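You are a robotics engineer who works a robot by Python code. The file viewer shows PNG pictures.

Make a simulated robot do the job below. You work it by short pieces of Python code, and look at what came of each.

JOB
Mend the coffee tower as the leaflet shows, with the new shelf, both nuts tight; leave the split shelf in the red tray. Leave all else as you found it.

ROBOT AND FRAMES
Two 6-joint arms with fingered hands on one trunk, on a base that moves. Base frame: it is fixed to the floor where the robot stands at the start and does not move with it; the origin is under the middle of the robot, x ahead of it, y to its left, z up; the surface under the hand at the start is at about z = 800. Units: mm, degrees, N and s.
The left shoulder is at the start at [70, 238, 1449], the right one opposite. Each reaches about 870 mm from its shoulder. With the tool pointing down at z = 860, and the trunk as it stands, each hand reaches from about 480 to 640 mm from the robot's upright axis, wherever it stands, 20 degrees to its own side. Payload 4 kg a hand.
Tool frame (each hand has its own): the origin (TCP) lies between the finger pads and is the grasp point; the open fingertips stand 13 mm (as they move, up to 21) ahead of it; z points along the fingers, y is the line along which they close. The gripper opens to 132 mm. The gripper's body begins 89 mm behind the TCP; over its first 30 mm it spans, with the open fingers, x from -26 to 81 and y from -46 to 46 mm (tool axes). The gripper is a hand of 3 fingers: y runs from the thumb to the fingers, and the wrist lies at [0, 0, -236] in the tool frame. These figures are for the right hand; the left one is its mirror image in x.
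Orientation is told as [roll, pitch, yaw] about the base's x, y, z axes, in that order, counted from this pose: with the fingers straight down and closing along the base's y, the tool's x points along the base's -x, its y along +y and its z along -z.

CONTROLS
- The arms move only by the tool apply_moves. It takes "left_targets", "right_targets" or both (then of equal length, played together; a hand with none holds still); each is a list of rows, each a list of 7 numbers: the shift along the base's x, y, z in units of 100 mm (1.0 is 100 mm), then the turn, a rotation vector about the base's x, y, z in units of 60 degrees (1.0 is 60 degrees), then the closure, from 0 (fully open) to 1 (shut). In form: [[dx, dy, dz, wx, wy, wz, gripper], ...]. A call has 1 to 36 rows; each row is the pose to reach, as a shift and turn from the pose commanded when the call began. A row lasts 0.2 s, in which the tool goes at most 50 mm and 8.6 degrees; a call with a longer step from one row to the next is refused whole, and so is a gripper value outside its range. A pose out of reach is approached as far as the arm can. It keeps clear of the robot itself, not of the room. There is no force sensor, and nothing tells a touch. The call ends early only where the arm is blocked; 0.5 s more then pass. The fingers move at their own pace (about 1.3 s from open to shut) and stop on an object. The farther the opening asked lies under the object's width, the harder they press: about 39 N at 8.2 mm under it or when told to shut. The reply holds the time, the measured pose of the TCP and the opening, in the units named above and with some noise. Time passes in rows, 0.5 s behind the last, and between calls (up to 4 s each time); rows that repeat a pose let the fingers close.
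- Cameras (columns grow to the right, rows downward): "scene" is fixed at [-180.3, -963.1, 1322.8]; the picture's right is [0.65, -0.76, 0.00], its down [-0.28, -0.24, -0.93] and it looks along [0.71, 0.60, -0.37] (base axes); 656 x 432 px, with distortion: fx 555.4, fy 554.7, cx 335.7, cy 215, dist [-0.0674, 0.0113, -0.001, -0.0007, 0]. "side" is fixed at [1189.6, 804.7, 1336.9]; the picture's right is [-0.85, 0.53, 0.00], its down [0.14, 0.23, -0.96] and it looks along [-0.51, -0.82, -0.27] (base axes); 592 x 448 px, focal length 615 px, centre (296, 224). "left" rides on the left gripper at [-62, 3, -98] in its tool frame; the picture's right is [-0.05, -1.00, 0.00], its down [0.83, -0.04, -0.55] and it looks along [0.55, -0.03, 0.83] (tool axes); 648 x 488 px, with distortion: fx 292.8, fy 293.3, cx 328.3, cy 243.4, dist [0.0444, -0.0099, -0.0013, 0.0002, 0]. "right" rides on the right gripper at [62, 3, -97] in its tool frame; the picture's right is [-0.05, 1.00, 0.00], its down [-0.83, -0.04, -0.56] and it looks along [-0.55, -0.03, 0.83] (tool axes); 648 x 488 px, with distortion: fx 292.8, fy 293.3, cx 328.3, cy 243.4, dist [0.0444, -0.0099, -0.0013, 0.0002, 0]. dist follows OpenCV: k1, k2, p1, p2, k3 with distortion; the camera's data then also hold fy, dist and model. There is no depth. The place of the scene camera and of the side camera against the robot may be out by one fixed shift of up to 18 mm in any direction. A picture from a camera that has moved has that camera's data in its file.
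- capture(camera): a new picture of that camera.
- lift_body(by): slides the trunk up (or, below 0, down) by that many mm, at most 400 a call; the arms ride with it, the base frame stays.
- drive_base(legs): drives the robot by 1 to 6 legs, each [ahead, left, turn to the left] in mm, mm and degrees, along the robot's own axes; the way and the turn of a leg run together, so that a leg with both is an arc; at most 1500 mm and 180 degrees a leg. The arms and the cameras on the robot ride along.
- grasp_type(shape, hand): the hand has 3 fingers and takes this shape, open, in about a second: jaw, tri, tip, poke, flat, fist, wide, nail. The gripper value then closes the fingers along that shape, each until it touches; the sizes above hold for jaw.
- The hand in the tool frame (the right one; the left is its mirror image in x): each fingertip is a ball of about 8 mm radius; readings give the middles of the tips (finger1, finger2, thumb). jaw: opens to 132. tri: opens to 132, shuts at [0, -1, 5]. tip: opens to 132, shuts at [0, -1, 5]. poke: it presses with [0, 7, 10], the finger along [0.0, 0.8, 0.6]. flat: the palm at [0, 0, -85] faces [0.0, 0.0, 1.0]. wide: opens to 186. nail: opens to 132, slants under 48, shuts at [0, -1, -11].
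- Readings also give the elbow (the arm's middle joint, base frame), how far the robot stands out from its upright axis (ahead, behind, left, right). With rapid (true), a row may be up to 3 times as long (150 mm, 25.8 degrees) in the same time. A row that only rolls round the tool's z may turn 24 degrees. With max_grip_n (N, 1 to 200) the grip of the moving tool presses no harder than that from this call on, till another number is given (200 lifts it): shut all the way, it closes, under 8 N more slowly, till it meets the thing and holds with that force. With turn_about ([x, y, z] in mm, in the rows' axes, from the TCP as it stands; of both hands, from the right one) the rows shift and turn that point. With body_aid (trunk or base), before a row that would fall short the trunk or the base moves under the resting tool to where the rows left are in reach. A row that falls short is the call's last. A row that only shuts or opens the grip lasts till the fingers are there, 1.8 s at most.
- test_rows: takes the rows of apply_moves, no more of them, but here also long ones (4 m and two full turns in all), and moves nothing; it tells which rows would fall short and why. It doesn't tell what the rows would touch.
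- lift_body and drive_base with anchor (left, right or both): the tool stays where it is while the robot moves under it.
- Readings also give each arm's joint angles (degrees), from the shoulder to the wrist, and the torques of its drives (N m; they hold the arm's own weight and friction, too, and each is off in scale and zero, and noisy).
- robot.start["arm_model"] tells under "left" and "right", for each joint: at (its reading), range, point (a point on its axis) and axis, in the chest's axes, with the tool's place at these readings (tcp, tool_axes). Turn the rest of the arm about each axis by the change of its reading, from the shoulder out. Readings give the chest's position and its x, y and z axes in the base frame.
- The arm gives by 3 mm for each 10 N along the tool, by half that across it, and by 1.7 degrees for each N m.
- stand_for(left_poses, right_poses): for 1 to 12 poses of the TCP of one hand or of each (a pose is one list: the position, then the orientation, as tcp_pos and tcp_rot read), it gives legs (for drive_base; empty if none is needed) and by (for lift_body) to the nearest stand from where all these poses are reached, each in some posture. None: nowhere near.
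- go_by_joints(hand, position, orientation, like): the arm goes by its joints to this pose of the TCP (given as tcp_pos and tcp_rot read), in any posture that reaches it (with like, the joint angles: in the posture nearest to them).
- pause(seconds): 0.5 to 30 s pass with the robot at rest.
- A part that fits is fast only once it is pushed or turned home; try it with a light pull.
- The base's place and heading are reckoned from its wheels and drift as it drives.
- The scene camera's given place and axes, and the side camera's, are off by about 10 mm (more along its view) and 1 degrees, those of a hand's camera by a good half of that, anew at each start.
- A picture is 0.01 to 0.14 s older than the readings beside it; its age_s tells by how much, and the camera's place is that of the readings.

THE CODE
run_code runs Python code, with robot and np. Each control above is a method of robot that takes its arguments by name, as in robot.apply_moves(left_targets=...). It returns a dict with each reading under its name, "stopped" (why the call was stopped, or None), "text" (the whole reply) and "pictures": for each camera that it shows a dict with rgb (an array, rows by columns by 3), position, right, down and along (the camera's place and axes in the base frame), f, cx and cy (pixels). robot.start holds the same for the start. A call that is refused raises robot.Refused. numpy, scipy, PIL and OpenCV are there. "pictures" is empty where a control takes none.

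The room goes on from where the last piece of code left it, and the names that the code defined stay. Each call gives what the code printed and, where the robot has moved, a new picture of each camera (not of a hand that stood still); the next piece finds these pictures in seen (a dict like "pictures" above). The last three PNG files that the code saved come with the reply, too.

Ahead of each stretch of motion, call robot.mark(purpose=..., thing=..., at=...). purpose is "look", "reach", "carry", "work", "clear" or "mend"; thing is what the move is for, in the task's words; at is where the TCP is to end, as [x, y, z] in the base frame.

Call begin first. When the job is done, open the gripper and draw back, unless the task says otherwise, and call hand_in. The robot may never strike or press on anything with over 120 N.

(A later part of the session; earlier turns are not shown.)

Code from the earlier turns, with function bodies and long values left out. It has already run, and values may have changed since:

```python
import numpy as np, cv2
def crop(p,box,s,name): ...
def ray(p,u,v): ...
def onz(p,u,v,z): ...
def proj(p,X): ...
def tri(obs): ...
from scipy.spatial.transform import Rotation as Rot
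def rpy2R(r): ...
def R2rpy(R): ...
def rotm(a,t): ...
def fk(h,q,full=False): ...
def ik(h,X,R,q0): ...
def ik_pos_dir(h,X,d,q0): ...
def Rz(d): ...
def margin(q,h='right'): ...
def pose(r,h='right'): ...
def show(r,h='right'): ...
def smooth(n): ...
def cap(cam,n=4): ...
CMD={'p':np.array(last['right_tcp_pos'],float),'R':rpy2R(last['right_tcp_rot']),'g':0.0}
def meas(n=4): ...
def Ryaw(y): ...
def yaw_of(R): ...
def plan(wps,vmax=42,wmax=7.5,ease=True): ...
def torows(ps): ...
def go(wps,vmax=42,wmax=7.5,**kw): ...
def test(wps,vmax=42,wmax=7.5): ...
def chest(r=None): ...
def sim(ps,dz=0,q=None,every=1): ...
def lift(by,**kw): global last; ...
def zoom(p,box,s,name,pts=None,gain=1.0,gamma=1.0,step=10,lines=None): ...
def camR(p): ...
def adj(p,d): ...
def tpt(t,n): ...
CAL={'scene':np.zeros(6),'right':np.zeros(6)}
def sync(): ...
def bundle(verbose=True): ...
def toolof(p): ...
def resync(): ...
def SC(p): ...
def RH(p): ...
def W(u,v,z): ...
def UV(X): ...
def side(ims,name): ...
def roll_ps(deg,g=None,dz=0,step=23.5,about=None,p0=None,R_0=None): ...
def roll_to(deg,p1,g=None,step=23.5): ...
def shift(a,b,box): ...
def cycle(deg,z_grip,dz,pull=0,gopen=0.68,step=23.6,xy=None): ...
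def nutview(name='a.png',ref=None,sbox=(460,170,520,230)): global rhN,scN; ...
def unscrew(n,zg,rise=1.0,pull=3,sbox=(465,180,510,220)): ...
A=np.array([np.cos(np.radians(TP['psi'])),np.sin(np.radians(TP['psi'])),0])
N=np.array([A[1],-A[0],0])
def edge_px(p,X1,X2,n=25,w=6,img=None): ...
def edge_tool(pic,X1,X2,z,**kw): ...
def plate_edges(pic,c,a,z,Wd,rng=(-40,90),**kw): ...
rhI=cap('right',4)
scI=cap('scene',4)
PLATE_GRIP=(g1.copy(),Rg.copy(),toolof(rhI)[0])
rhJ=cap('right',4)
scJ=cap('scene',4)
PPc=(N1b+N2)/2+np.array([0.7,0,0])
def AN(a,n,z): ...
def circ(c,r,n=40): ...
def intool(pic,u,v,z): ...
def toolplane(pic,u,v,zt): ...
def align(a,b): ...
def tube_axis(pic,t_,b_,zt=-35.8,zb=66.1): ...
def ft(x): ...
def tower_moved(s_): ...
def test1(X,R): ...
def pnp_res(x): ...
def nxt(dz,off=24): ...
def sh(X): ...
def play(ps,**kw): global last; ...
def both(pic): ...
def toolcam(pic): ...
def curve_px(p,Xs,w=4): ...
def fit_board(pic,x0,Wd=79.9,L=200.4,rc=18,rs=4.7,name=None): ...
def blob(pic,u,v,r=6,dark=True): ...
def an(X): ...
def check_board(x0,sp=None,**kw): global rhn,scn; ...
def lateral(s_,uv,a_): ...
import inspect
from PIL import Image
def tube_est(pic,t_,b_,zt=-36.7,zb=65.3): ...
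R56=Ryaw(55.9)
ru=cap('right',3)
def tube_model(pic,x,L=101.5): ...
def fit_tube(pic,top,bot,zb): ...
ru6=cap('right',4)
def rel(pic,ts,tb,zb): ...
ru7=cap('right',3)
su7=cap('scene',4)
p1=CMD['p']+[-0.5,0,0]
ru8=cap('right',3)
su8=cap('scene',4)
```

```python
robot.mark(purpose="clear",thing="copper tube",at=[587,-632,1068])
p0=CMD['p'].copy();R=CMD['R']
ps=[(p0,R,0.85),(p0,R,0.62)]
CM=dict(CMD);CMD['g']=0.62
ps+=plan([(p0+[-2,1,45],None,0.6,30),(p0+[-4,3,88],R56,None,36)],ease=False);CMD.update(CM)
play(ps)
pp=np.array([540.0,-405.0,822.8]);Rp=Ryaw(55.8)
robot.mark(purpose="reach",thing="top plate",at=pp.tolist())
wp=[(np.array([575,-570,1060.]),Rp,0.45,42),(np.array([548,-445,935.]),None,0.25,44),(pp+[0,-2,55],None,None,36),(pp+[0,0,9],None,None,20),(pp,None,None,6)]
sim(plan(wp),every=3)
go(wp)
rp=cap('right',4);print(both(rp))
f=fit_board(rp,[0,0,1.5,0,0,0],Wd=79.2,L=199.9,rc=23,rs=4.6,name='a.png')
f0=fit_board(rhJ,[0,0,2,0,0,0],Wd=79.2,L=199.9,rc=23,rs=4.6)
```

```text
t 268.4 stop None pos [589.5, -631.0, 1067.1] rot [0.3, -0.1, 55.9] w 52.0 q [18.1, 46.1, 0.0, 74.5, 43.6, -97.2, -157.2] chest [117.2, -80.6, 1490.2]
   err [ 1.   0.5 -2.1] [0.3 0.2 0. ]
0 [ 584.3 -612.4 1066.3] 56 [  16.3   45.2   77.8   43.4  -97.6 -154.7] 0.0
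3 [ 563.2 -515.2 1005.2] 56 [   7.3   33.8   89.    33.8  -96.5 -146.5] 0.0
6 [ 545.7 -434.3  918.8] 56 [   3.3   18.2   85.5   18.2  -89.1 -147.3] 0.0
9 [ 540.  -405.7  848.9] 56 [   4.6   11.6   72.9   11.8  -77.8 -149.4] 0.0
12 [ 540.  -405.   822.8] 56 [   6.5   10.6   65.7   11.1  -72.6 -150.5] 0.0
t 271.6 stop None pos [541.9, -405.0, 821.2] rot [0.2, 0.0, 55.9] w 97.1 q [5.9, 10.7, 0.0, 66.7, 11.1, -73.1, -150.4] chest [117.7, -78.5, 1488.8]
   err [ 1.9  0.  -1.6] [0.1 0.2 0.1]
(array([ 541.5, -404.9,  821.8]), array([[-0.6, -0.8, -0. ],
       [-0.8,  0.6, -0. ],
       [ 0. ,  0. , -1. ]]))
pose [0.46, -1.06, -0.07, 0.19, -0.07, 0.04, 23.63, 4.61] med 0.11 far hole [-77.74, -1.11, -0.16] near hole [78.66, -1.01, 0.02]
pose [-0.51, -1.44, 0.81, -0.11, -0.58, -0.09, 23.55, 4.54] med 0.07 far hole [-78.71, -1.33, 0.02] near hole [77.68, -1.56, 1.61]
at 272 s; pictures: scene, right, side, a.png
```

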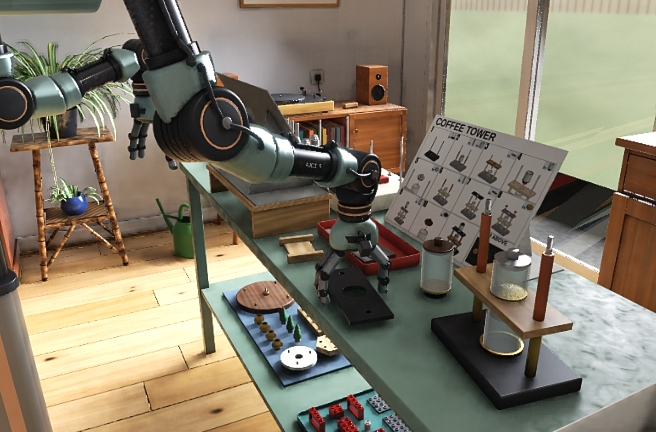

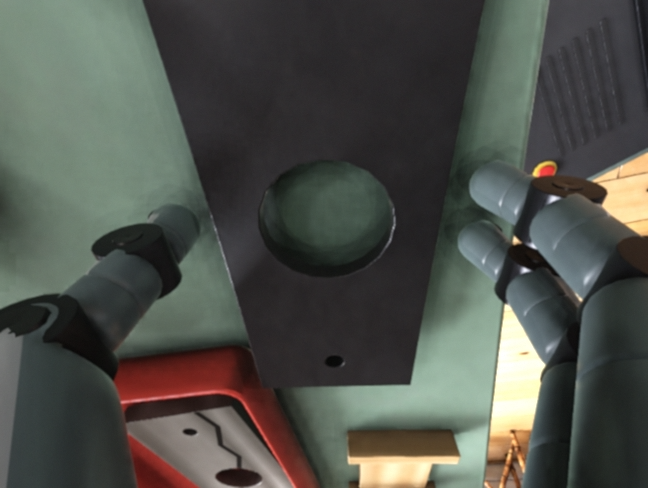

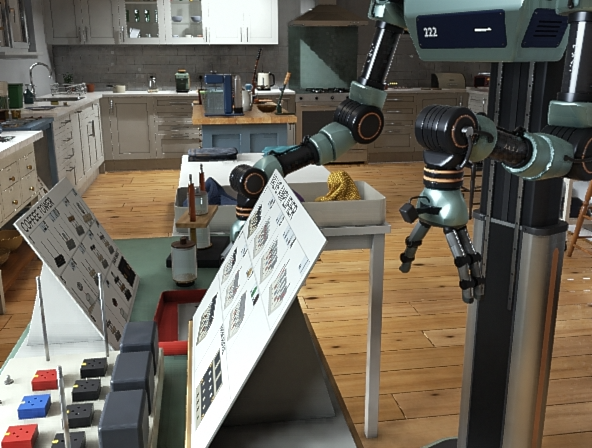

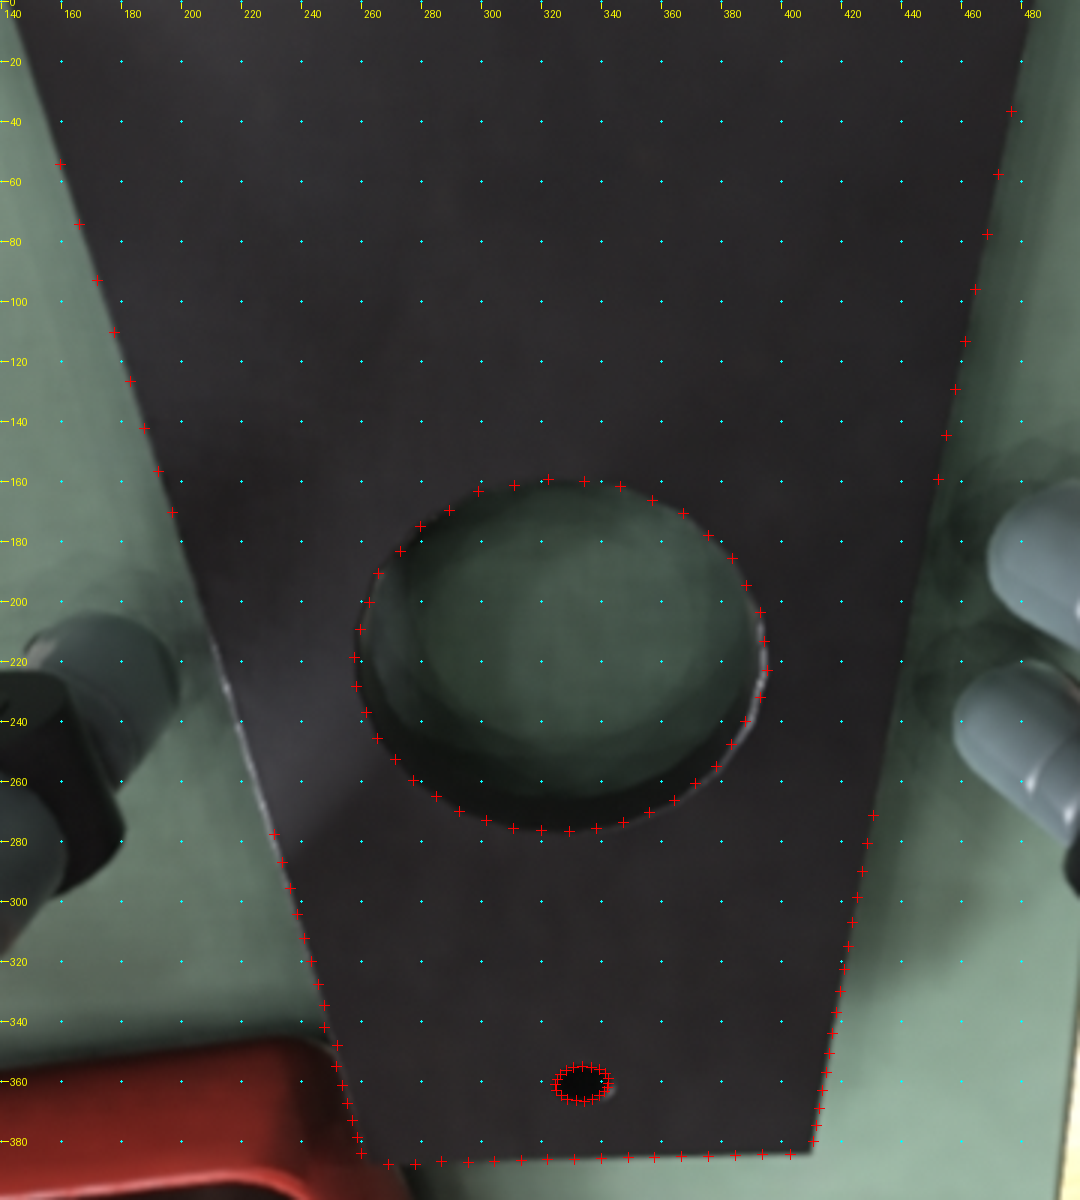

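```python
R=CMD['R'];p0=CMD['p']+R[:,0]*0.5+[0,0,0.8]
play([(p0,R,0.33),(p0,R,1.0),(p0,R,1.0)],max_grip_n=25)
rp2=cap('right',3);f=fit_board(rp2,[0,-1.3,0.8,0,0,0],Wd=79.2,L=199.9,rc=23.5,rs=4.6)
fI=fit_board(rhI,[0,0,2,0,0,0],Wd=79.2,L=199.9,rc=23,rs=4.6)
pI,RI=toolof(rhI);print('seated holes',an(pI+RI@fI[1]),an(pI+RI@fI[2]))
print(an(np.array([586.8,-631.8,0])),an(np.array([499.8,-761.2,0])),an(np.array([498.8,-761.6,0])))
```

```text
t 273.8 stop None pos [539.8, -405.1, 822.5] rot [0.2, -0.1, 55.9] w 74.0 q [5.9, 10.8, 0.0, 66.8, 11.3, -73.2, -150.5] chest [117.7, -78.5, 1488.8]
   err [ 0.1  0.3 -1.1] [0.2 0.1 0.1]
pose [-0.35, -0.9, 0.5, 0.31, -0.07, 0.26, 23.63, 4.65] med 0.12 far hole [-78.55, -1.25, 0.41] near hole [77.85, -0.54, 0.59]
pose [-0.59, -1.25, 0.85, 0.25, -0.18, -0.1, 23.55, 3.49] med 0.15 far hole [-78.79, -1.12, 0.61] near hole [77.61, -1.39, 1.08]
seated holes [  78.9    0.9 1026.8] [ -77.5    1.1 1027.2]
[78.7 -0.5  0. ] [-77.2   0.4   0. ] [-78.1  -0.2   0. ]
at 274 s; pictures: scene, right, side
```

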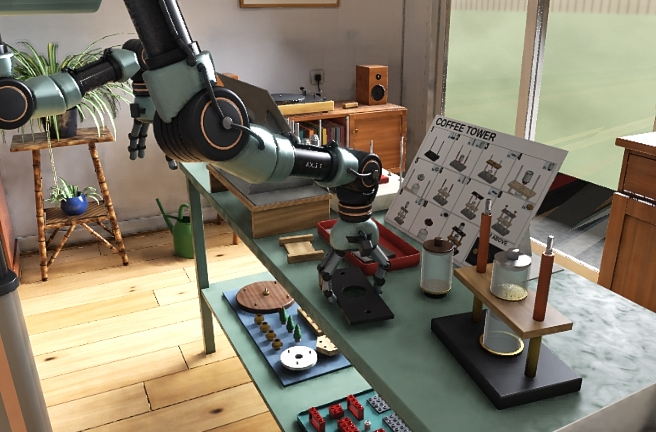

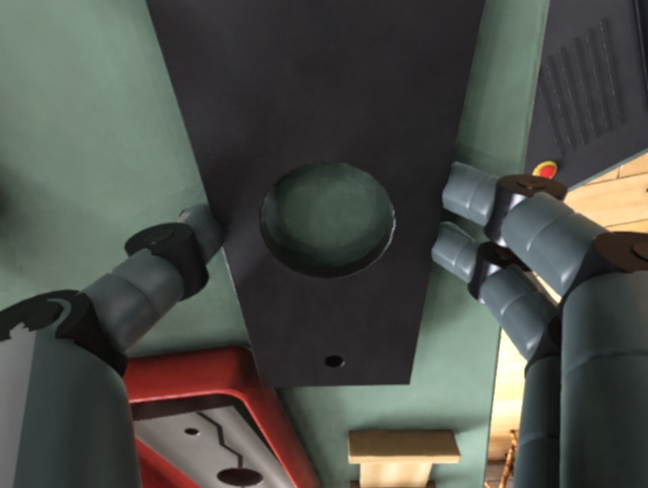

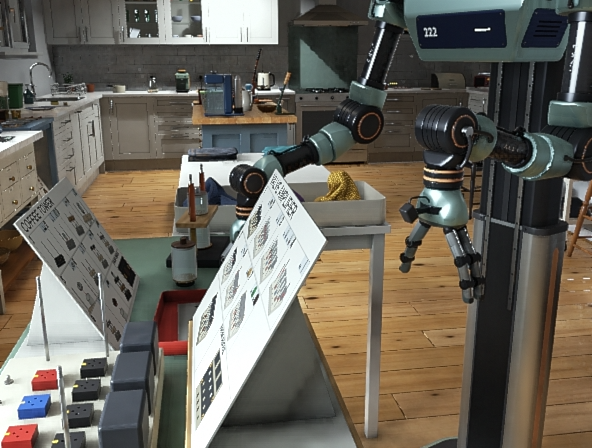

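```python
robot.mark(purpose="carry",thing="top plate",at=AN(0,-0.9,1027).round(1).tolist())
p0=CMD['p'].copy();Rq=Ryaw(56.0)
wp=[(p0+[0,0,12],None,None,10),(AN(228,-160,905),None,None,36),(AN(155,-118,1035),Rq,None,42),(AN(80,-62,1076),None,None,38),(AN(12,-10,1072),None,None,28),(AN(1,-2,1063),None,None,12),(AN(0,-0.9,1055),None,None,4)]
sim(plan(wp),every=3)
go(wp)
f=check_board([-.35,-.9,.5,.3,0,.26],Wd=79.2,L=199.9,rc=23.5,rs=4.6)
side([zoom(rhn,(300,335,370,385),10,None,step=10,gamma=.7),zoom(rhJ,(300,335,370,385),10,None,step=10,gamma=.7)],'a.png')
zoom(scn,(450,170,600,275),8,'b.png',step=10,gamma=.6)
```

```text
0 [ 539.7 -405.4  828.6] 56 [   5.8   11.1   67.8   11.6  -74.  -150.3] 0.0
3 [ 538.4 -426.3  916.8] 56 [   1.8   17.7   87.4   17.8  -89.3 -146.7] 0.0
6 [ 533.2 -494.6 1022.5] 56 [   0.8   37.3   99.7   37.8  -98.6 -140.1] 0.0
9 [ 536.6 -594.6 1075.3] 56 [   2.    55.7   92.1   55.8  -93.3 -144.3] 0.0
12 [ 541.3 -678.7 1072.1] 56 [   8.6   57.4   74.8   56.4  -90.3 -158.9] 0.0
15 [ 542.1 -696.3 1057. ] 56 [  11.4   55.3   68.6   53.8  -88.9 -163.6] 0.0
16 [ 542.2 -696.7 1055. ] 56 [  11.5   55.1   68.2   53.5  -88.7 -163.9] 0.0
t 277.9 stop None pos [542.8, -696.8, 1054.0] rot [0.3, -0.1, 55.9] w 73.6 q [10.6, 55.5, 0.0, 69.4, 54.1, -88.7, -162.9] chest [117.3, -80.9, 1489.2]
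   err [ 0.6 -0.1 -1. ] [ 0.3  0.2 -0.1]
pose [-0.41, -1.13, 0.76, 0.01, 0.57, 0.24, 23.55, 4.54] med 0.08 far hole [-78.6, -1.45, 1.54] near hole [77.79, -0.81, -0.02]
tcp [-0.25, 0.37, 1053.96] far [78.35, 1.69, 1052.29] near [-78.04, 1.29, 1054.09] tq [5.19, 16.49, -1.11, 3.31, -0.07, 0.06, 0.08]
at 278 s; pictures: scene, right, side, a.png, b.png
```

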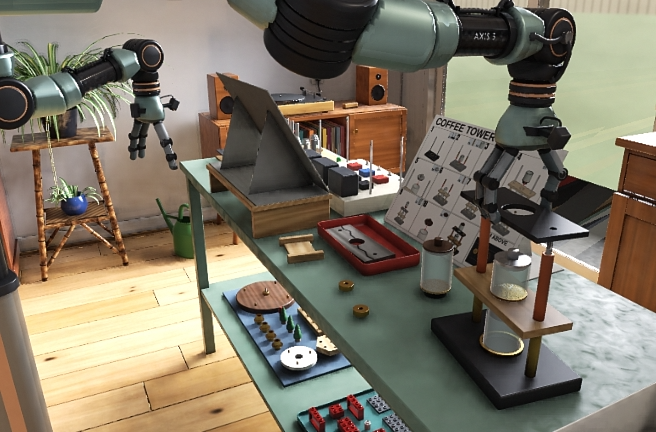

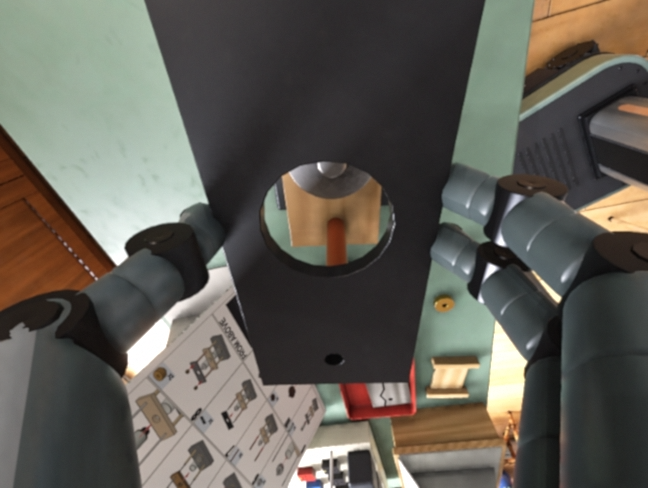

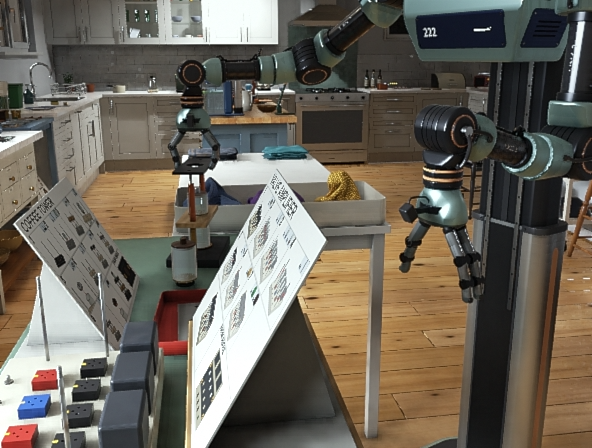

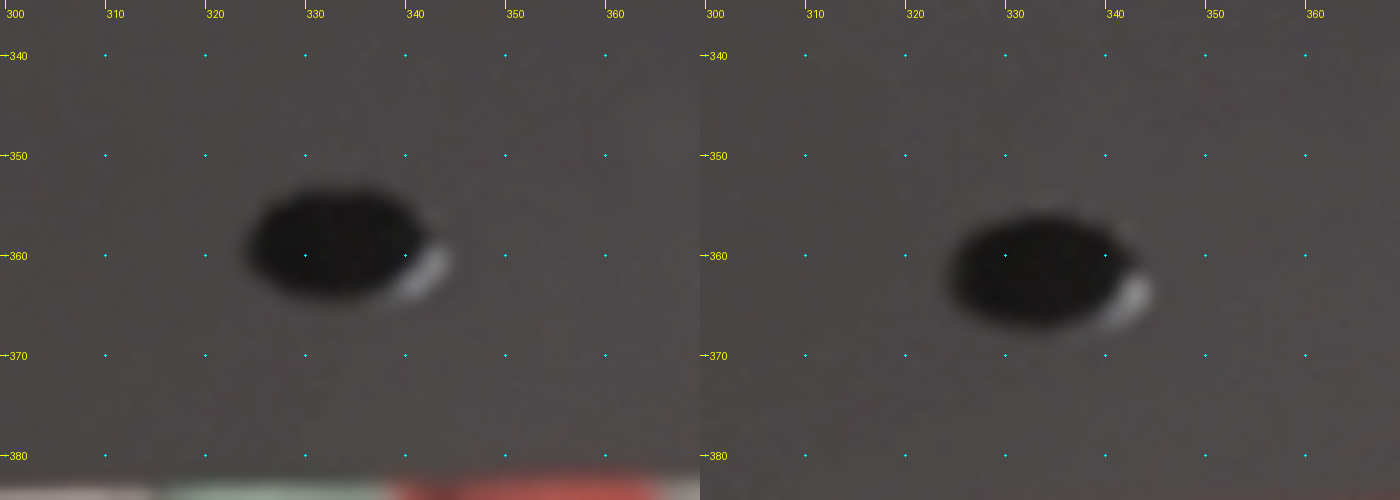

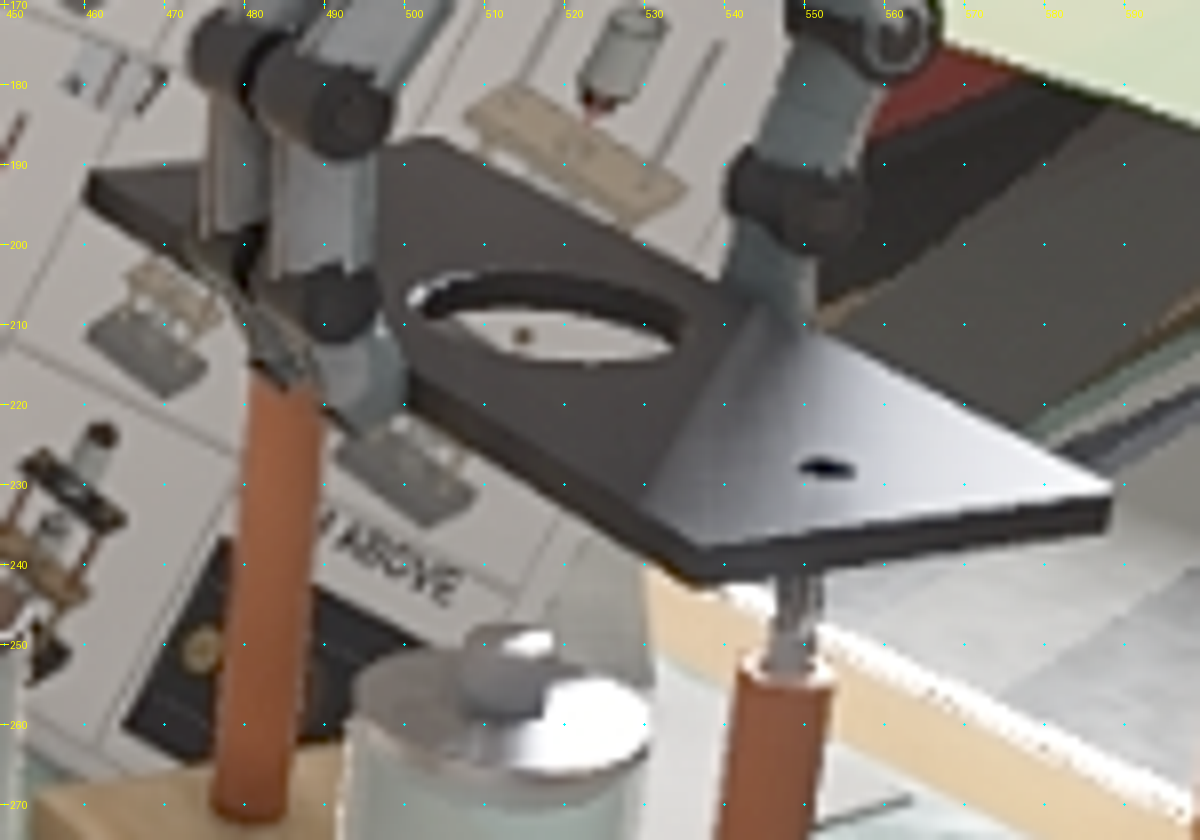

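```python
uv=blob(scn,552.8,228,6);print(uv,lateral(scn,uv,-78.2),'rod',lateral(scn,(549.3,246),-78.2))
def hole_scene(s_):
    return blob(s_,552.8,228,6)
side([zoom(p_,(300,200,370,280),7,None,step=10,gamma=.8) for p_ in (rhn,rhJ,rhI)],'a.png')
side([zoom(s_,(535,215,570,262),14,None,step=5,gamma=.7) for s_ in (scn,scJ,scI)],'b.png')
def tube_n(pic,v,a_=78.2,u0=337):
    row=pic['rgb'][v-1:v+2].astype(float).mean(0);m=row[:,0]-row[:,1];m=m[u0-22:u0+23];bg=np.median(np.r_[m[:4],m[-4:]]);w=np.clip((m-bg)/(m.max()-bg),0,1);w=np.clip((w-.25)/.3,0,1)
    u=(w*np.arange(u0-22,u0+23)).sum()/w.sum();o,d=ray(RH(pic),u,v);t=(a_-an(o)[0])/(d@A);X=o+t*d;pT,RT=toolof(pic);return round(u,2),round(w.sum(),1),an(X).round(2).tolist(),(RT.T@(X-pT)).round(2).tolist()
for p_ in (rhn,rhJ,rhI): print([tube_n(p_,v) for v in (252,258)])
```

```text
(551.8545861297539, 228.03004154682006) (0.07, 1053.2) rod (-0.03, 1027.6)
[(np.float64(336.04), np.float64(20.4), [78.2, -0.43, 958.17], [-79.39, 1.43, 95.37]), (np.float64(336.26), np.float64(20.8), [78.2, -0.47, 965.99], [-79.36, 1.47, 87.55])]
[(np.float64(335.95), np.float64(20.0), [78.2, -0.35, 964.56], [-78.89, 1.37, 94.68]), (np.float64(336.41), np.float64(21.0), [78.2, -0.54, 972.37], [-78.85, 1.58, 86.87])]
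[(np.float64(332.78), np.float64(18.3), [78.2, 0.73, 933.01], [-78.6, -1.08, 94.41]), (np.float64(332.97), np.float64(19.4), [78.2, 0.65, 940.8], [-78.56, -0.99, 86.62])]
at 278 s; pictures: a.png, b.png
```

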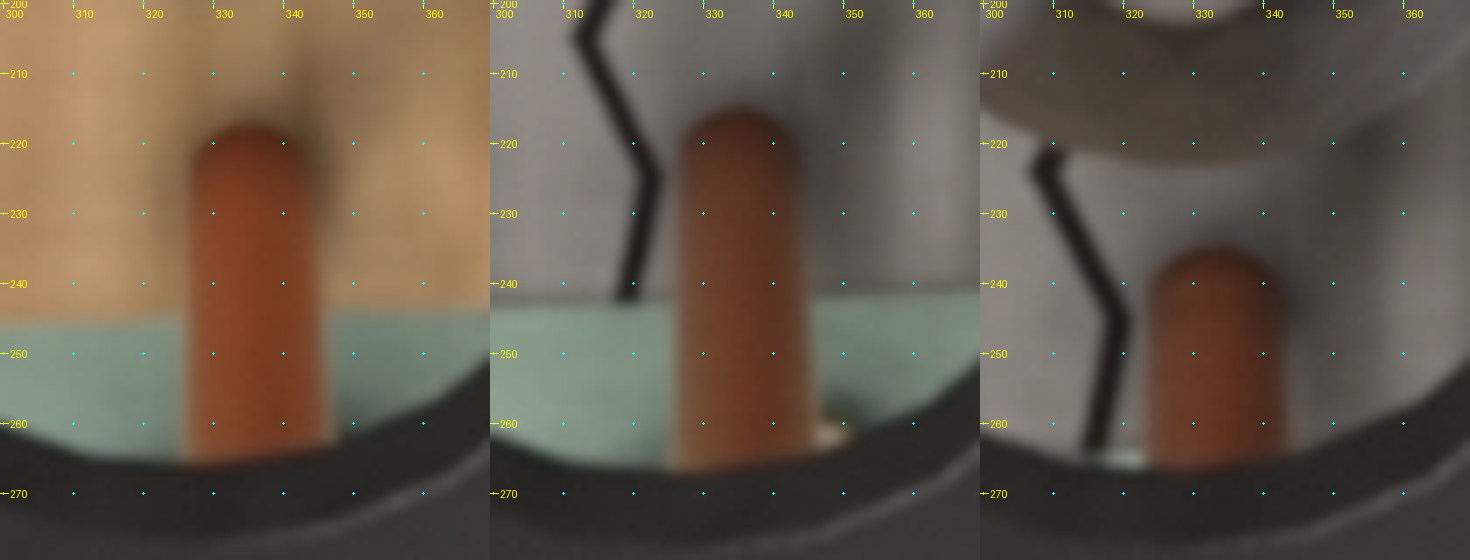

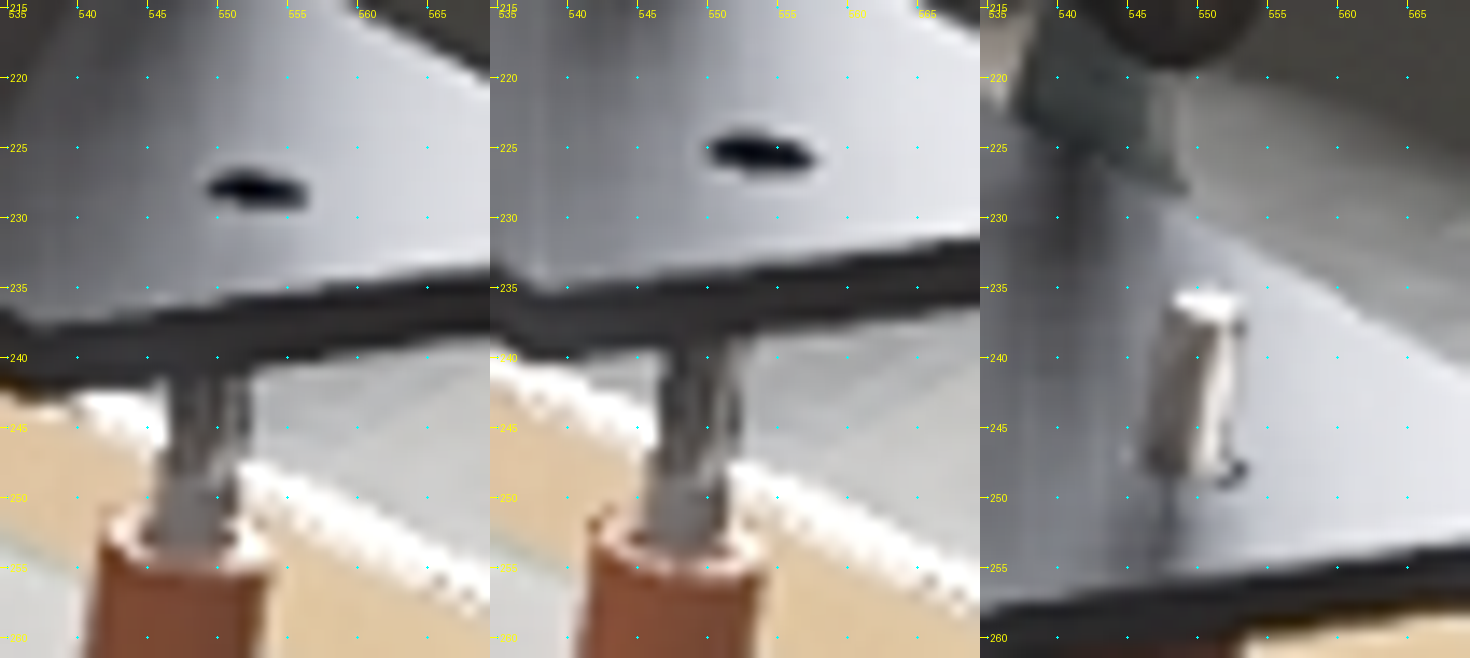

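```python
p1=CMD['p']+0.2*A-1.6*N+[0,0,-2.0]
go([(p1,Ryaw(56.1),None,1.3)])
f=check_board(f[0][:6],Wd=79.2,L=199.9,rc=23.5,rs=4.6)
print([tube_n(rhn,v) for v in (252,258)])
side([zoom(s_,(535,215,570,262),14,None,step=5,gamma=.7) for s_ in (scn,)],'b.png')
```

```text
t 278.6 stop None pos [543.4, -696.3, 1052.0] rot [0.3, 0.0, 55.9] w 73.6 q [10.2, 55.5, 0.0, 69.7, 54.2, -88.5, -162.7] chest [117.3, -80.9, 1489.2]
   err [ 2.4 -0.7 -1. ] [ 0.2  0.2 -0.2]
pose [-0.41, -1.11, 0.77, 0.02, 0.57, 0.23, 23.55, 4.6] med 0.08 far hole [-78.61, -1.43, 1.54] near hole [77.78, -0.8, -0.0]
tcp [1.65, -0.7, 1052.22] far [80.25, 0.66, 1050.53] near [-76.14, 0.15, 1052.37] tq [5.08, 16.75, -1.1, 3.12, -0.03, 0.16, 0.07]
[(np.float64(334.08), np.float64(20.4), [78.2, -1.61, 961.1], [-76.25, -0.03, 91.06]), (np.float64(334.33), np.float64(20.9), [78.2, -1.68, 968.73], [-76.22, 0.08, 83.42])]
at 279 s; pictures: scene, side, b.png
```

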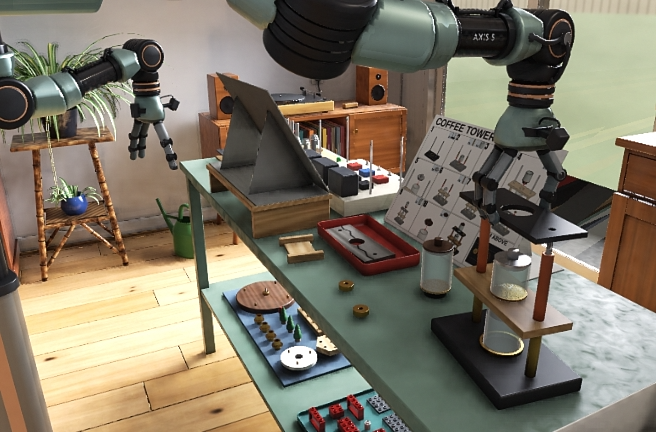

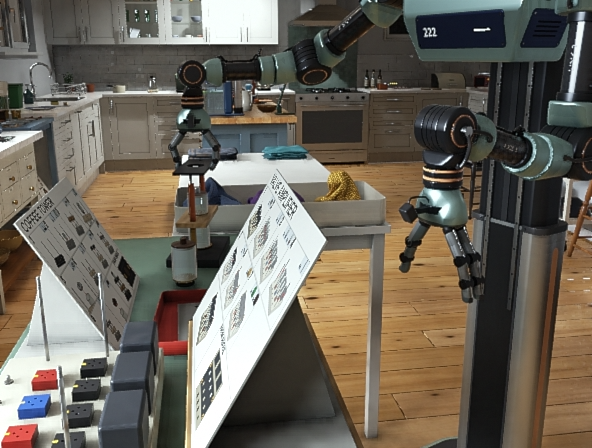

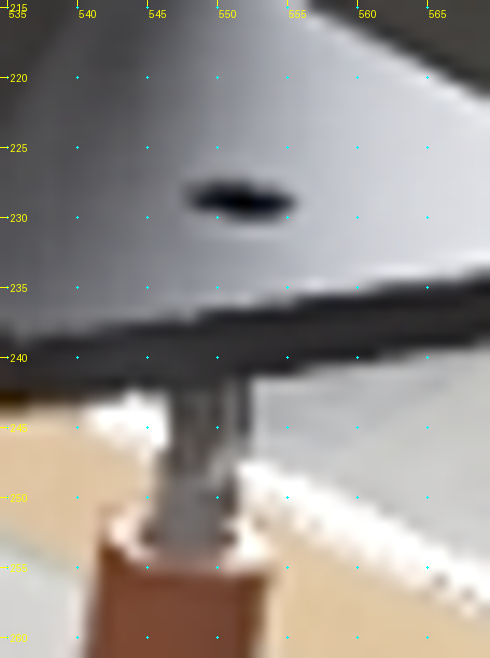

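```python
print(lateral(scn,(551.7,228.8),-78.2),lateral(scn,(549.3,246),-78.2))
rn2=cap('right',12);pT,RT=toolof(rn2);print(an(pT),Rot.from_matrix(RT@R56.T).as_rotvec(degrees=True))
def base_edge(pic,u,v0):
    col=pic['rgb'][v0-8:v0+9,u-2:u+3].astype(float).mean(1)[:,1];g=np.abs(np.diff(col));i=g.argmax();w=g[max(i-2,0):i+3];return v0-8+.5+(w*np.arange(max(i-2,0),max(i-2,0)+len(w))).sum()/w.sum()
for nm,p_,u,v in(('now',rn2,333,218),('J',rhJ,335,214),('I',rhI,332,234)):
    ve=base_edge(p_,u,v);X=onz(RH(p_),u,ve,917.3)+7.5*A;pT,RT=toolof(p_);print(nm,ve,an(X),an(X)-an(pT),Rot.from_matrix(RT@R56.T).as_rotvec(degrees=True))
print([tube_n(rn2,v) for v in (252,258)])
# plate corners in the scene picture against the seated plate
side([zoom(s_,(450,175,600,265),5,None,step=10,gamma=.6) for s_ in (scn,scI)],'a.png')
```

```text
(0.12, 1052.1) (-0.03, 1027.6)
[   2.3   -1.3 1052.4] [-0.   0.3 -0.2]
now 217.09565217391304 [ 79.6  -1.6 917.3] [  77.3   -0.3 -135.1] [-0.   0.3 -0.2]
J 214.48469387755102 [ 78.1  -0.6 917.3] [  78.3   -1.9 -142.4] [-0.2  0.3 -0.2]
I 234.41194968553458 [ 79.5   1.  917.3] [  79.4    1.2 -110.6] [-0.2  0.3 -0.2]
[(np.float64(334.06), np.float64(20.4), [78.2, -1.59, 961.1], [-76.25, -0.04, 91.06]), (np.float64(334.32), np.float64(20.8), [78.2, -1.67, 968.73], [-76.22, 0.07, 83.42])]
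at 279 s; pictures: a.png
```

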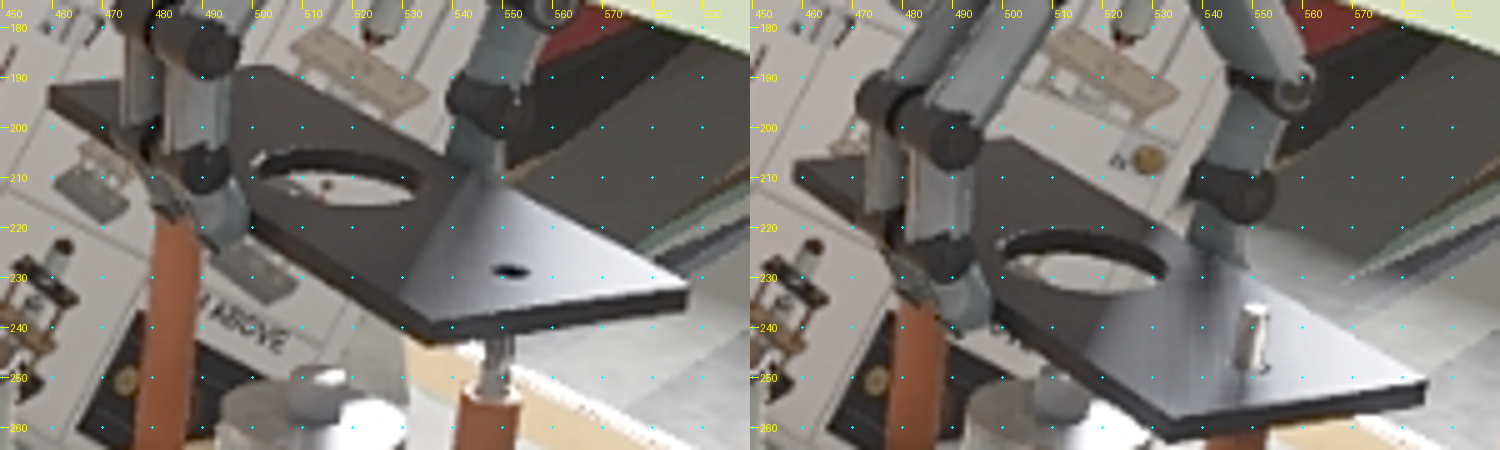

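```python
sd5=cap('side',16)
side([zoom(sd5,(165,150,230,205),11,None,step=5,gamma=.8),zoom(robot.start['pictures']['side'],(165,150,230,205),11,None,step=5,gamma=.8)],'a.png')
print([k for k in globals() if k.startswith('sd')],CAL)
for z in(1052,1025.4):
    print(proj(sd5,[AN(100,39.6,z),AN(100,-39.6,z),AN(-100,-39.6,z),AN(-100,39.6,z),AN(78.2,0,z),AN(-78.2,0,z)]))
```

```text
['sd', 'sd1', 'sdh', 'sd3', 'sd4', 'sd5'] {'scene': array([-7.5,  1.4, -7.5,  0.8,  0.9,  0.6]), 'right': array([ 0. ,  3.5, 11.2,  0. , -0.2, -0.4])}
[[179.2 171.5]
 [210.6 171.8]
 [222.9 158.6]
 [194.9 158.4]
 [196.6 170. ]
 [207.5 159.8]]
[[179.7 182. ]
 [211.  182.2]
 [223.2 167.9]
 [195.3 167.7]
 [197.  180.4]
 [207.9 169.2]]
at 279 s; pictures: a.png
```

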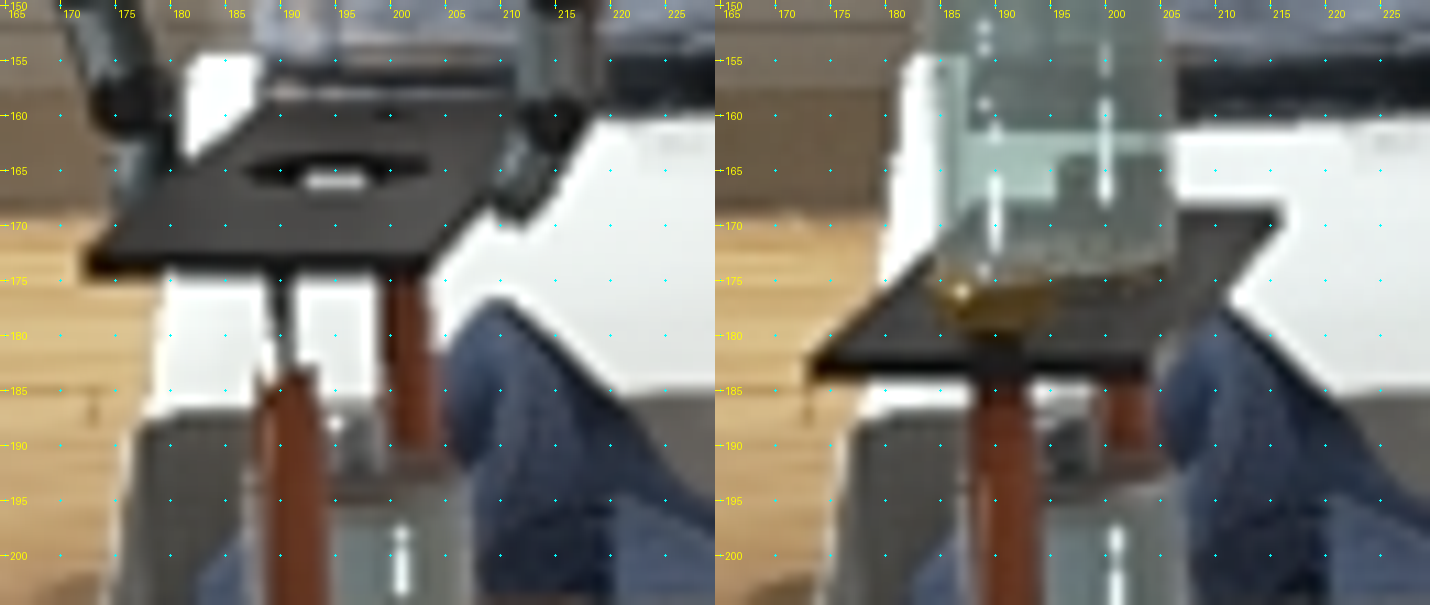

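```python
p1=CMD['p']-1.1*A-1.1*N
go([(p1+[0,0,-0.5],None,None,0.9),(p1+[0,0,-10],None,None,2.0)])
f=check_board(f[0][:6],Wd=79.2,L=199.9,rc=23.5,rs=4.6)
side([zoom(rhn,(300,335,370,385),9,None,step=10,gamma=.7),zoom(scn,(535,215,570,262),14,None,step=5,gamma=.7)],'a.png');tower_moved(scn)
```

```text
t 280.4 stop None pos [539.9, -696.7, 1043.3] rot [0.2, 0.2, 56.0] w 73.6 q [9.7, 55.0, 0.0, 69.1, 53.8, -87.5, -163.1] chest [117.4, -80.8, 1489.2]
   err [ 0.5 -0.8  0.3] [-0.1  0.3 -0.1]
pose [0.7, -0.52, -1.35, 4.71, 1.88, 1.23, 22.46, 4.18] med 0.27 far hole [-77.44, -2.3, 1.14] near hole [78.84, 1.25, -3.85]
tcp [-0.97, -2.83, 1043.82] far [76.47, -0.77, 1042.32] near [-79.79, -3.84, 1048.04] tq [5.12, 15.07, -1.25, 2.64, -0.02, -0.14, 0.13]
base corners shift px [[-0.09000000357627869, -0.009999999776482582], [-0.11999999731779099, -0.009999999776482582]]
at 280 s; pictures: scene, right, side, a.png
```

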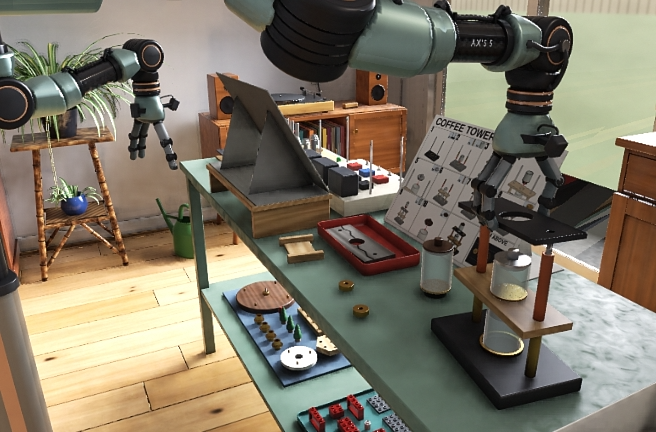

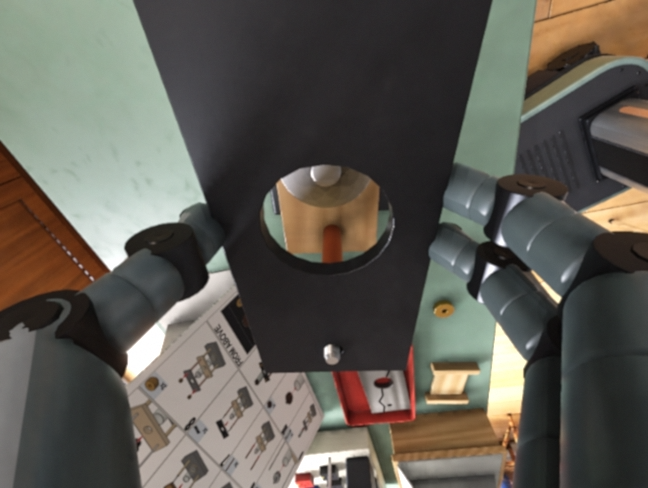

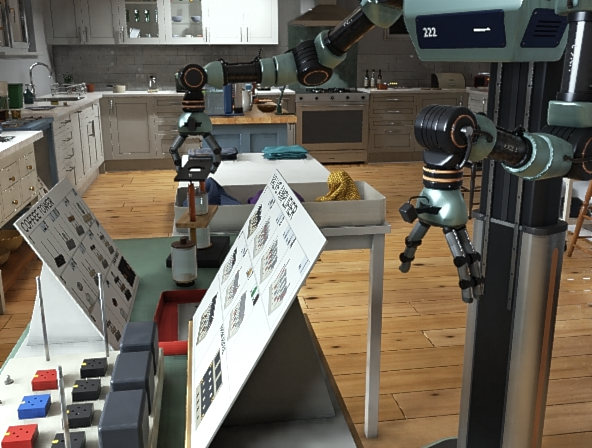

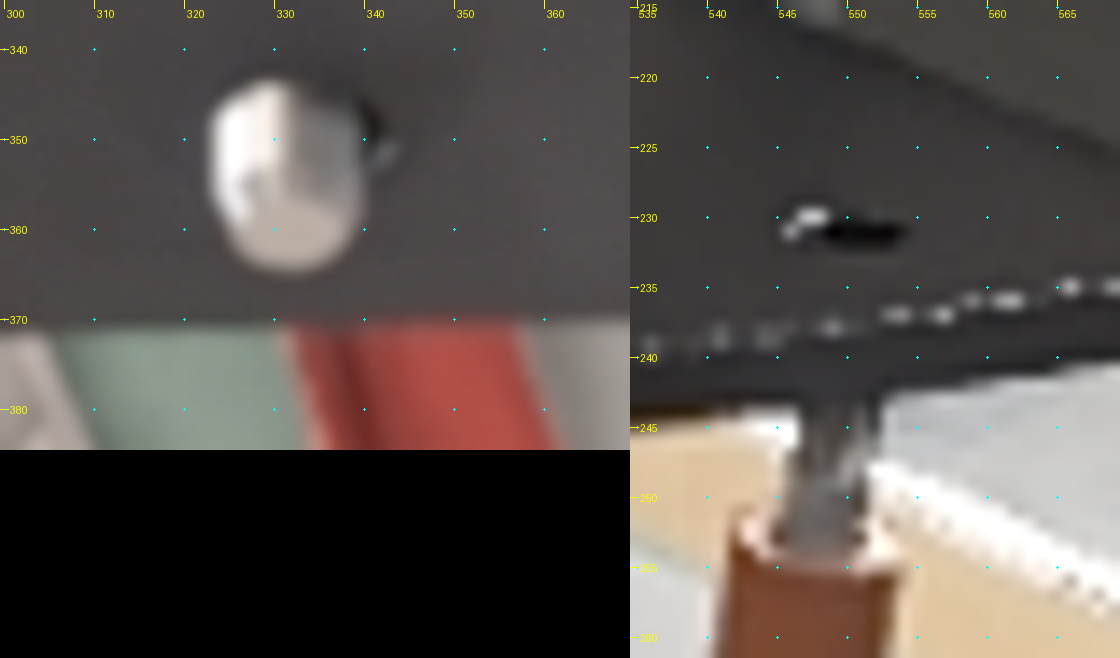

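```python
f=fit_board(rhn,[-0.4,-1,0.5,0,4,0.2],Wd=79.2,L=199.9,rc=23.5,rs=4.6,name='a.png')
pT,RT=both(rhn);print(an(pT),an(pT+RT@f[1]),an(pT+RT@f[2]))
print('rod tip',an(onz(RH(rhn),331.5,360.5,1041.5)),intool(rhn,331.5,360.5,1041.5),an(toolof(rhn)[0]))
print(lateral(scn,(549.6,230.9),-78.2))
print([tube_n(rhn,v,u0=333) for v in (252,256)])
sd6=cap('side',12)
side([zoom(sd5,(165,150,230,205),11,None,step=5,gamma=.8),zoom(sd6,(165,150,230,205),11,None,step=5,gamma=.8)],'b.png')
zoom(scn,(520,205,600,262),14,'c.png',step=5,gamma=.5)
```

```text
pose [-0.63, -1.22, 0.67, 0.02, 4.71, 0.14, 23.54, 5.17] med 0.13 far hole [-78.57, -1.41, 7.09] near hole [77.3, -1.03, -5.76]
[  -1.    -2.8 1043.8] [  77.6   -1.7 1036.4] [ -78.2   -1.6 1049.9]
rod tip [  80.4   -0.5 1041.5] [-81.1  -2.5   2.4] [  -0.6   -2.9 1044.3]
(2.32, 1048.8)
[(np.float64(331.37), np.float64(20.4), [78.2, -0.95, 948.33], [-79.37, -2.19, 95.56]), (np.float64(331.72), np.float64(21.0), [78.2, -1.2, 953.62], [-79.34, -1.94, 90.27])]
at 280 s; pictures: a.png, b.png, c.png
```

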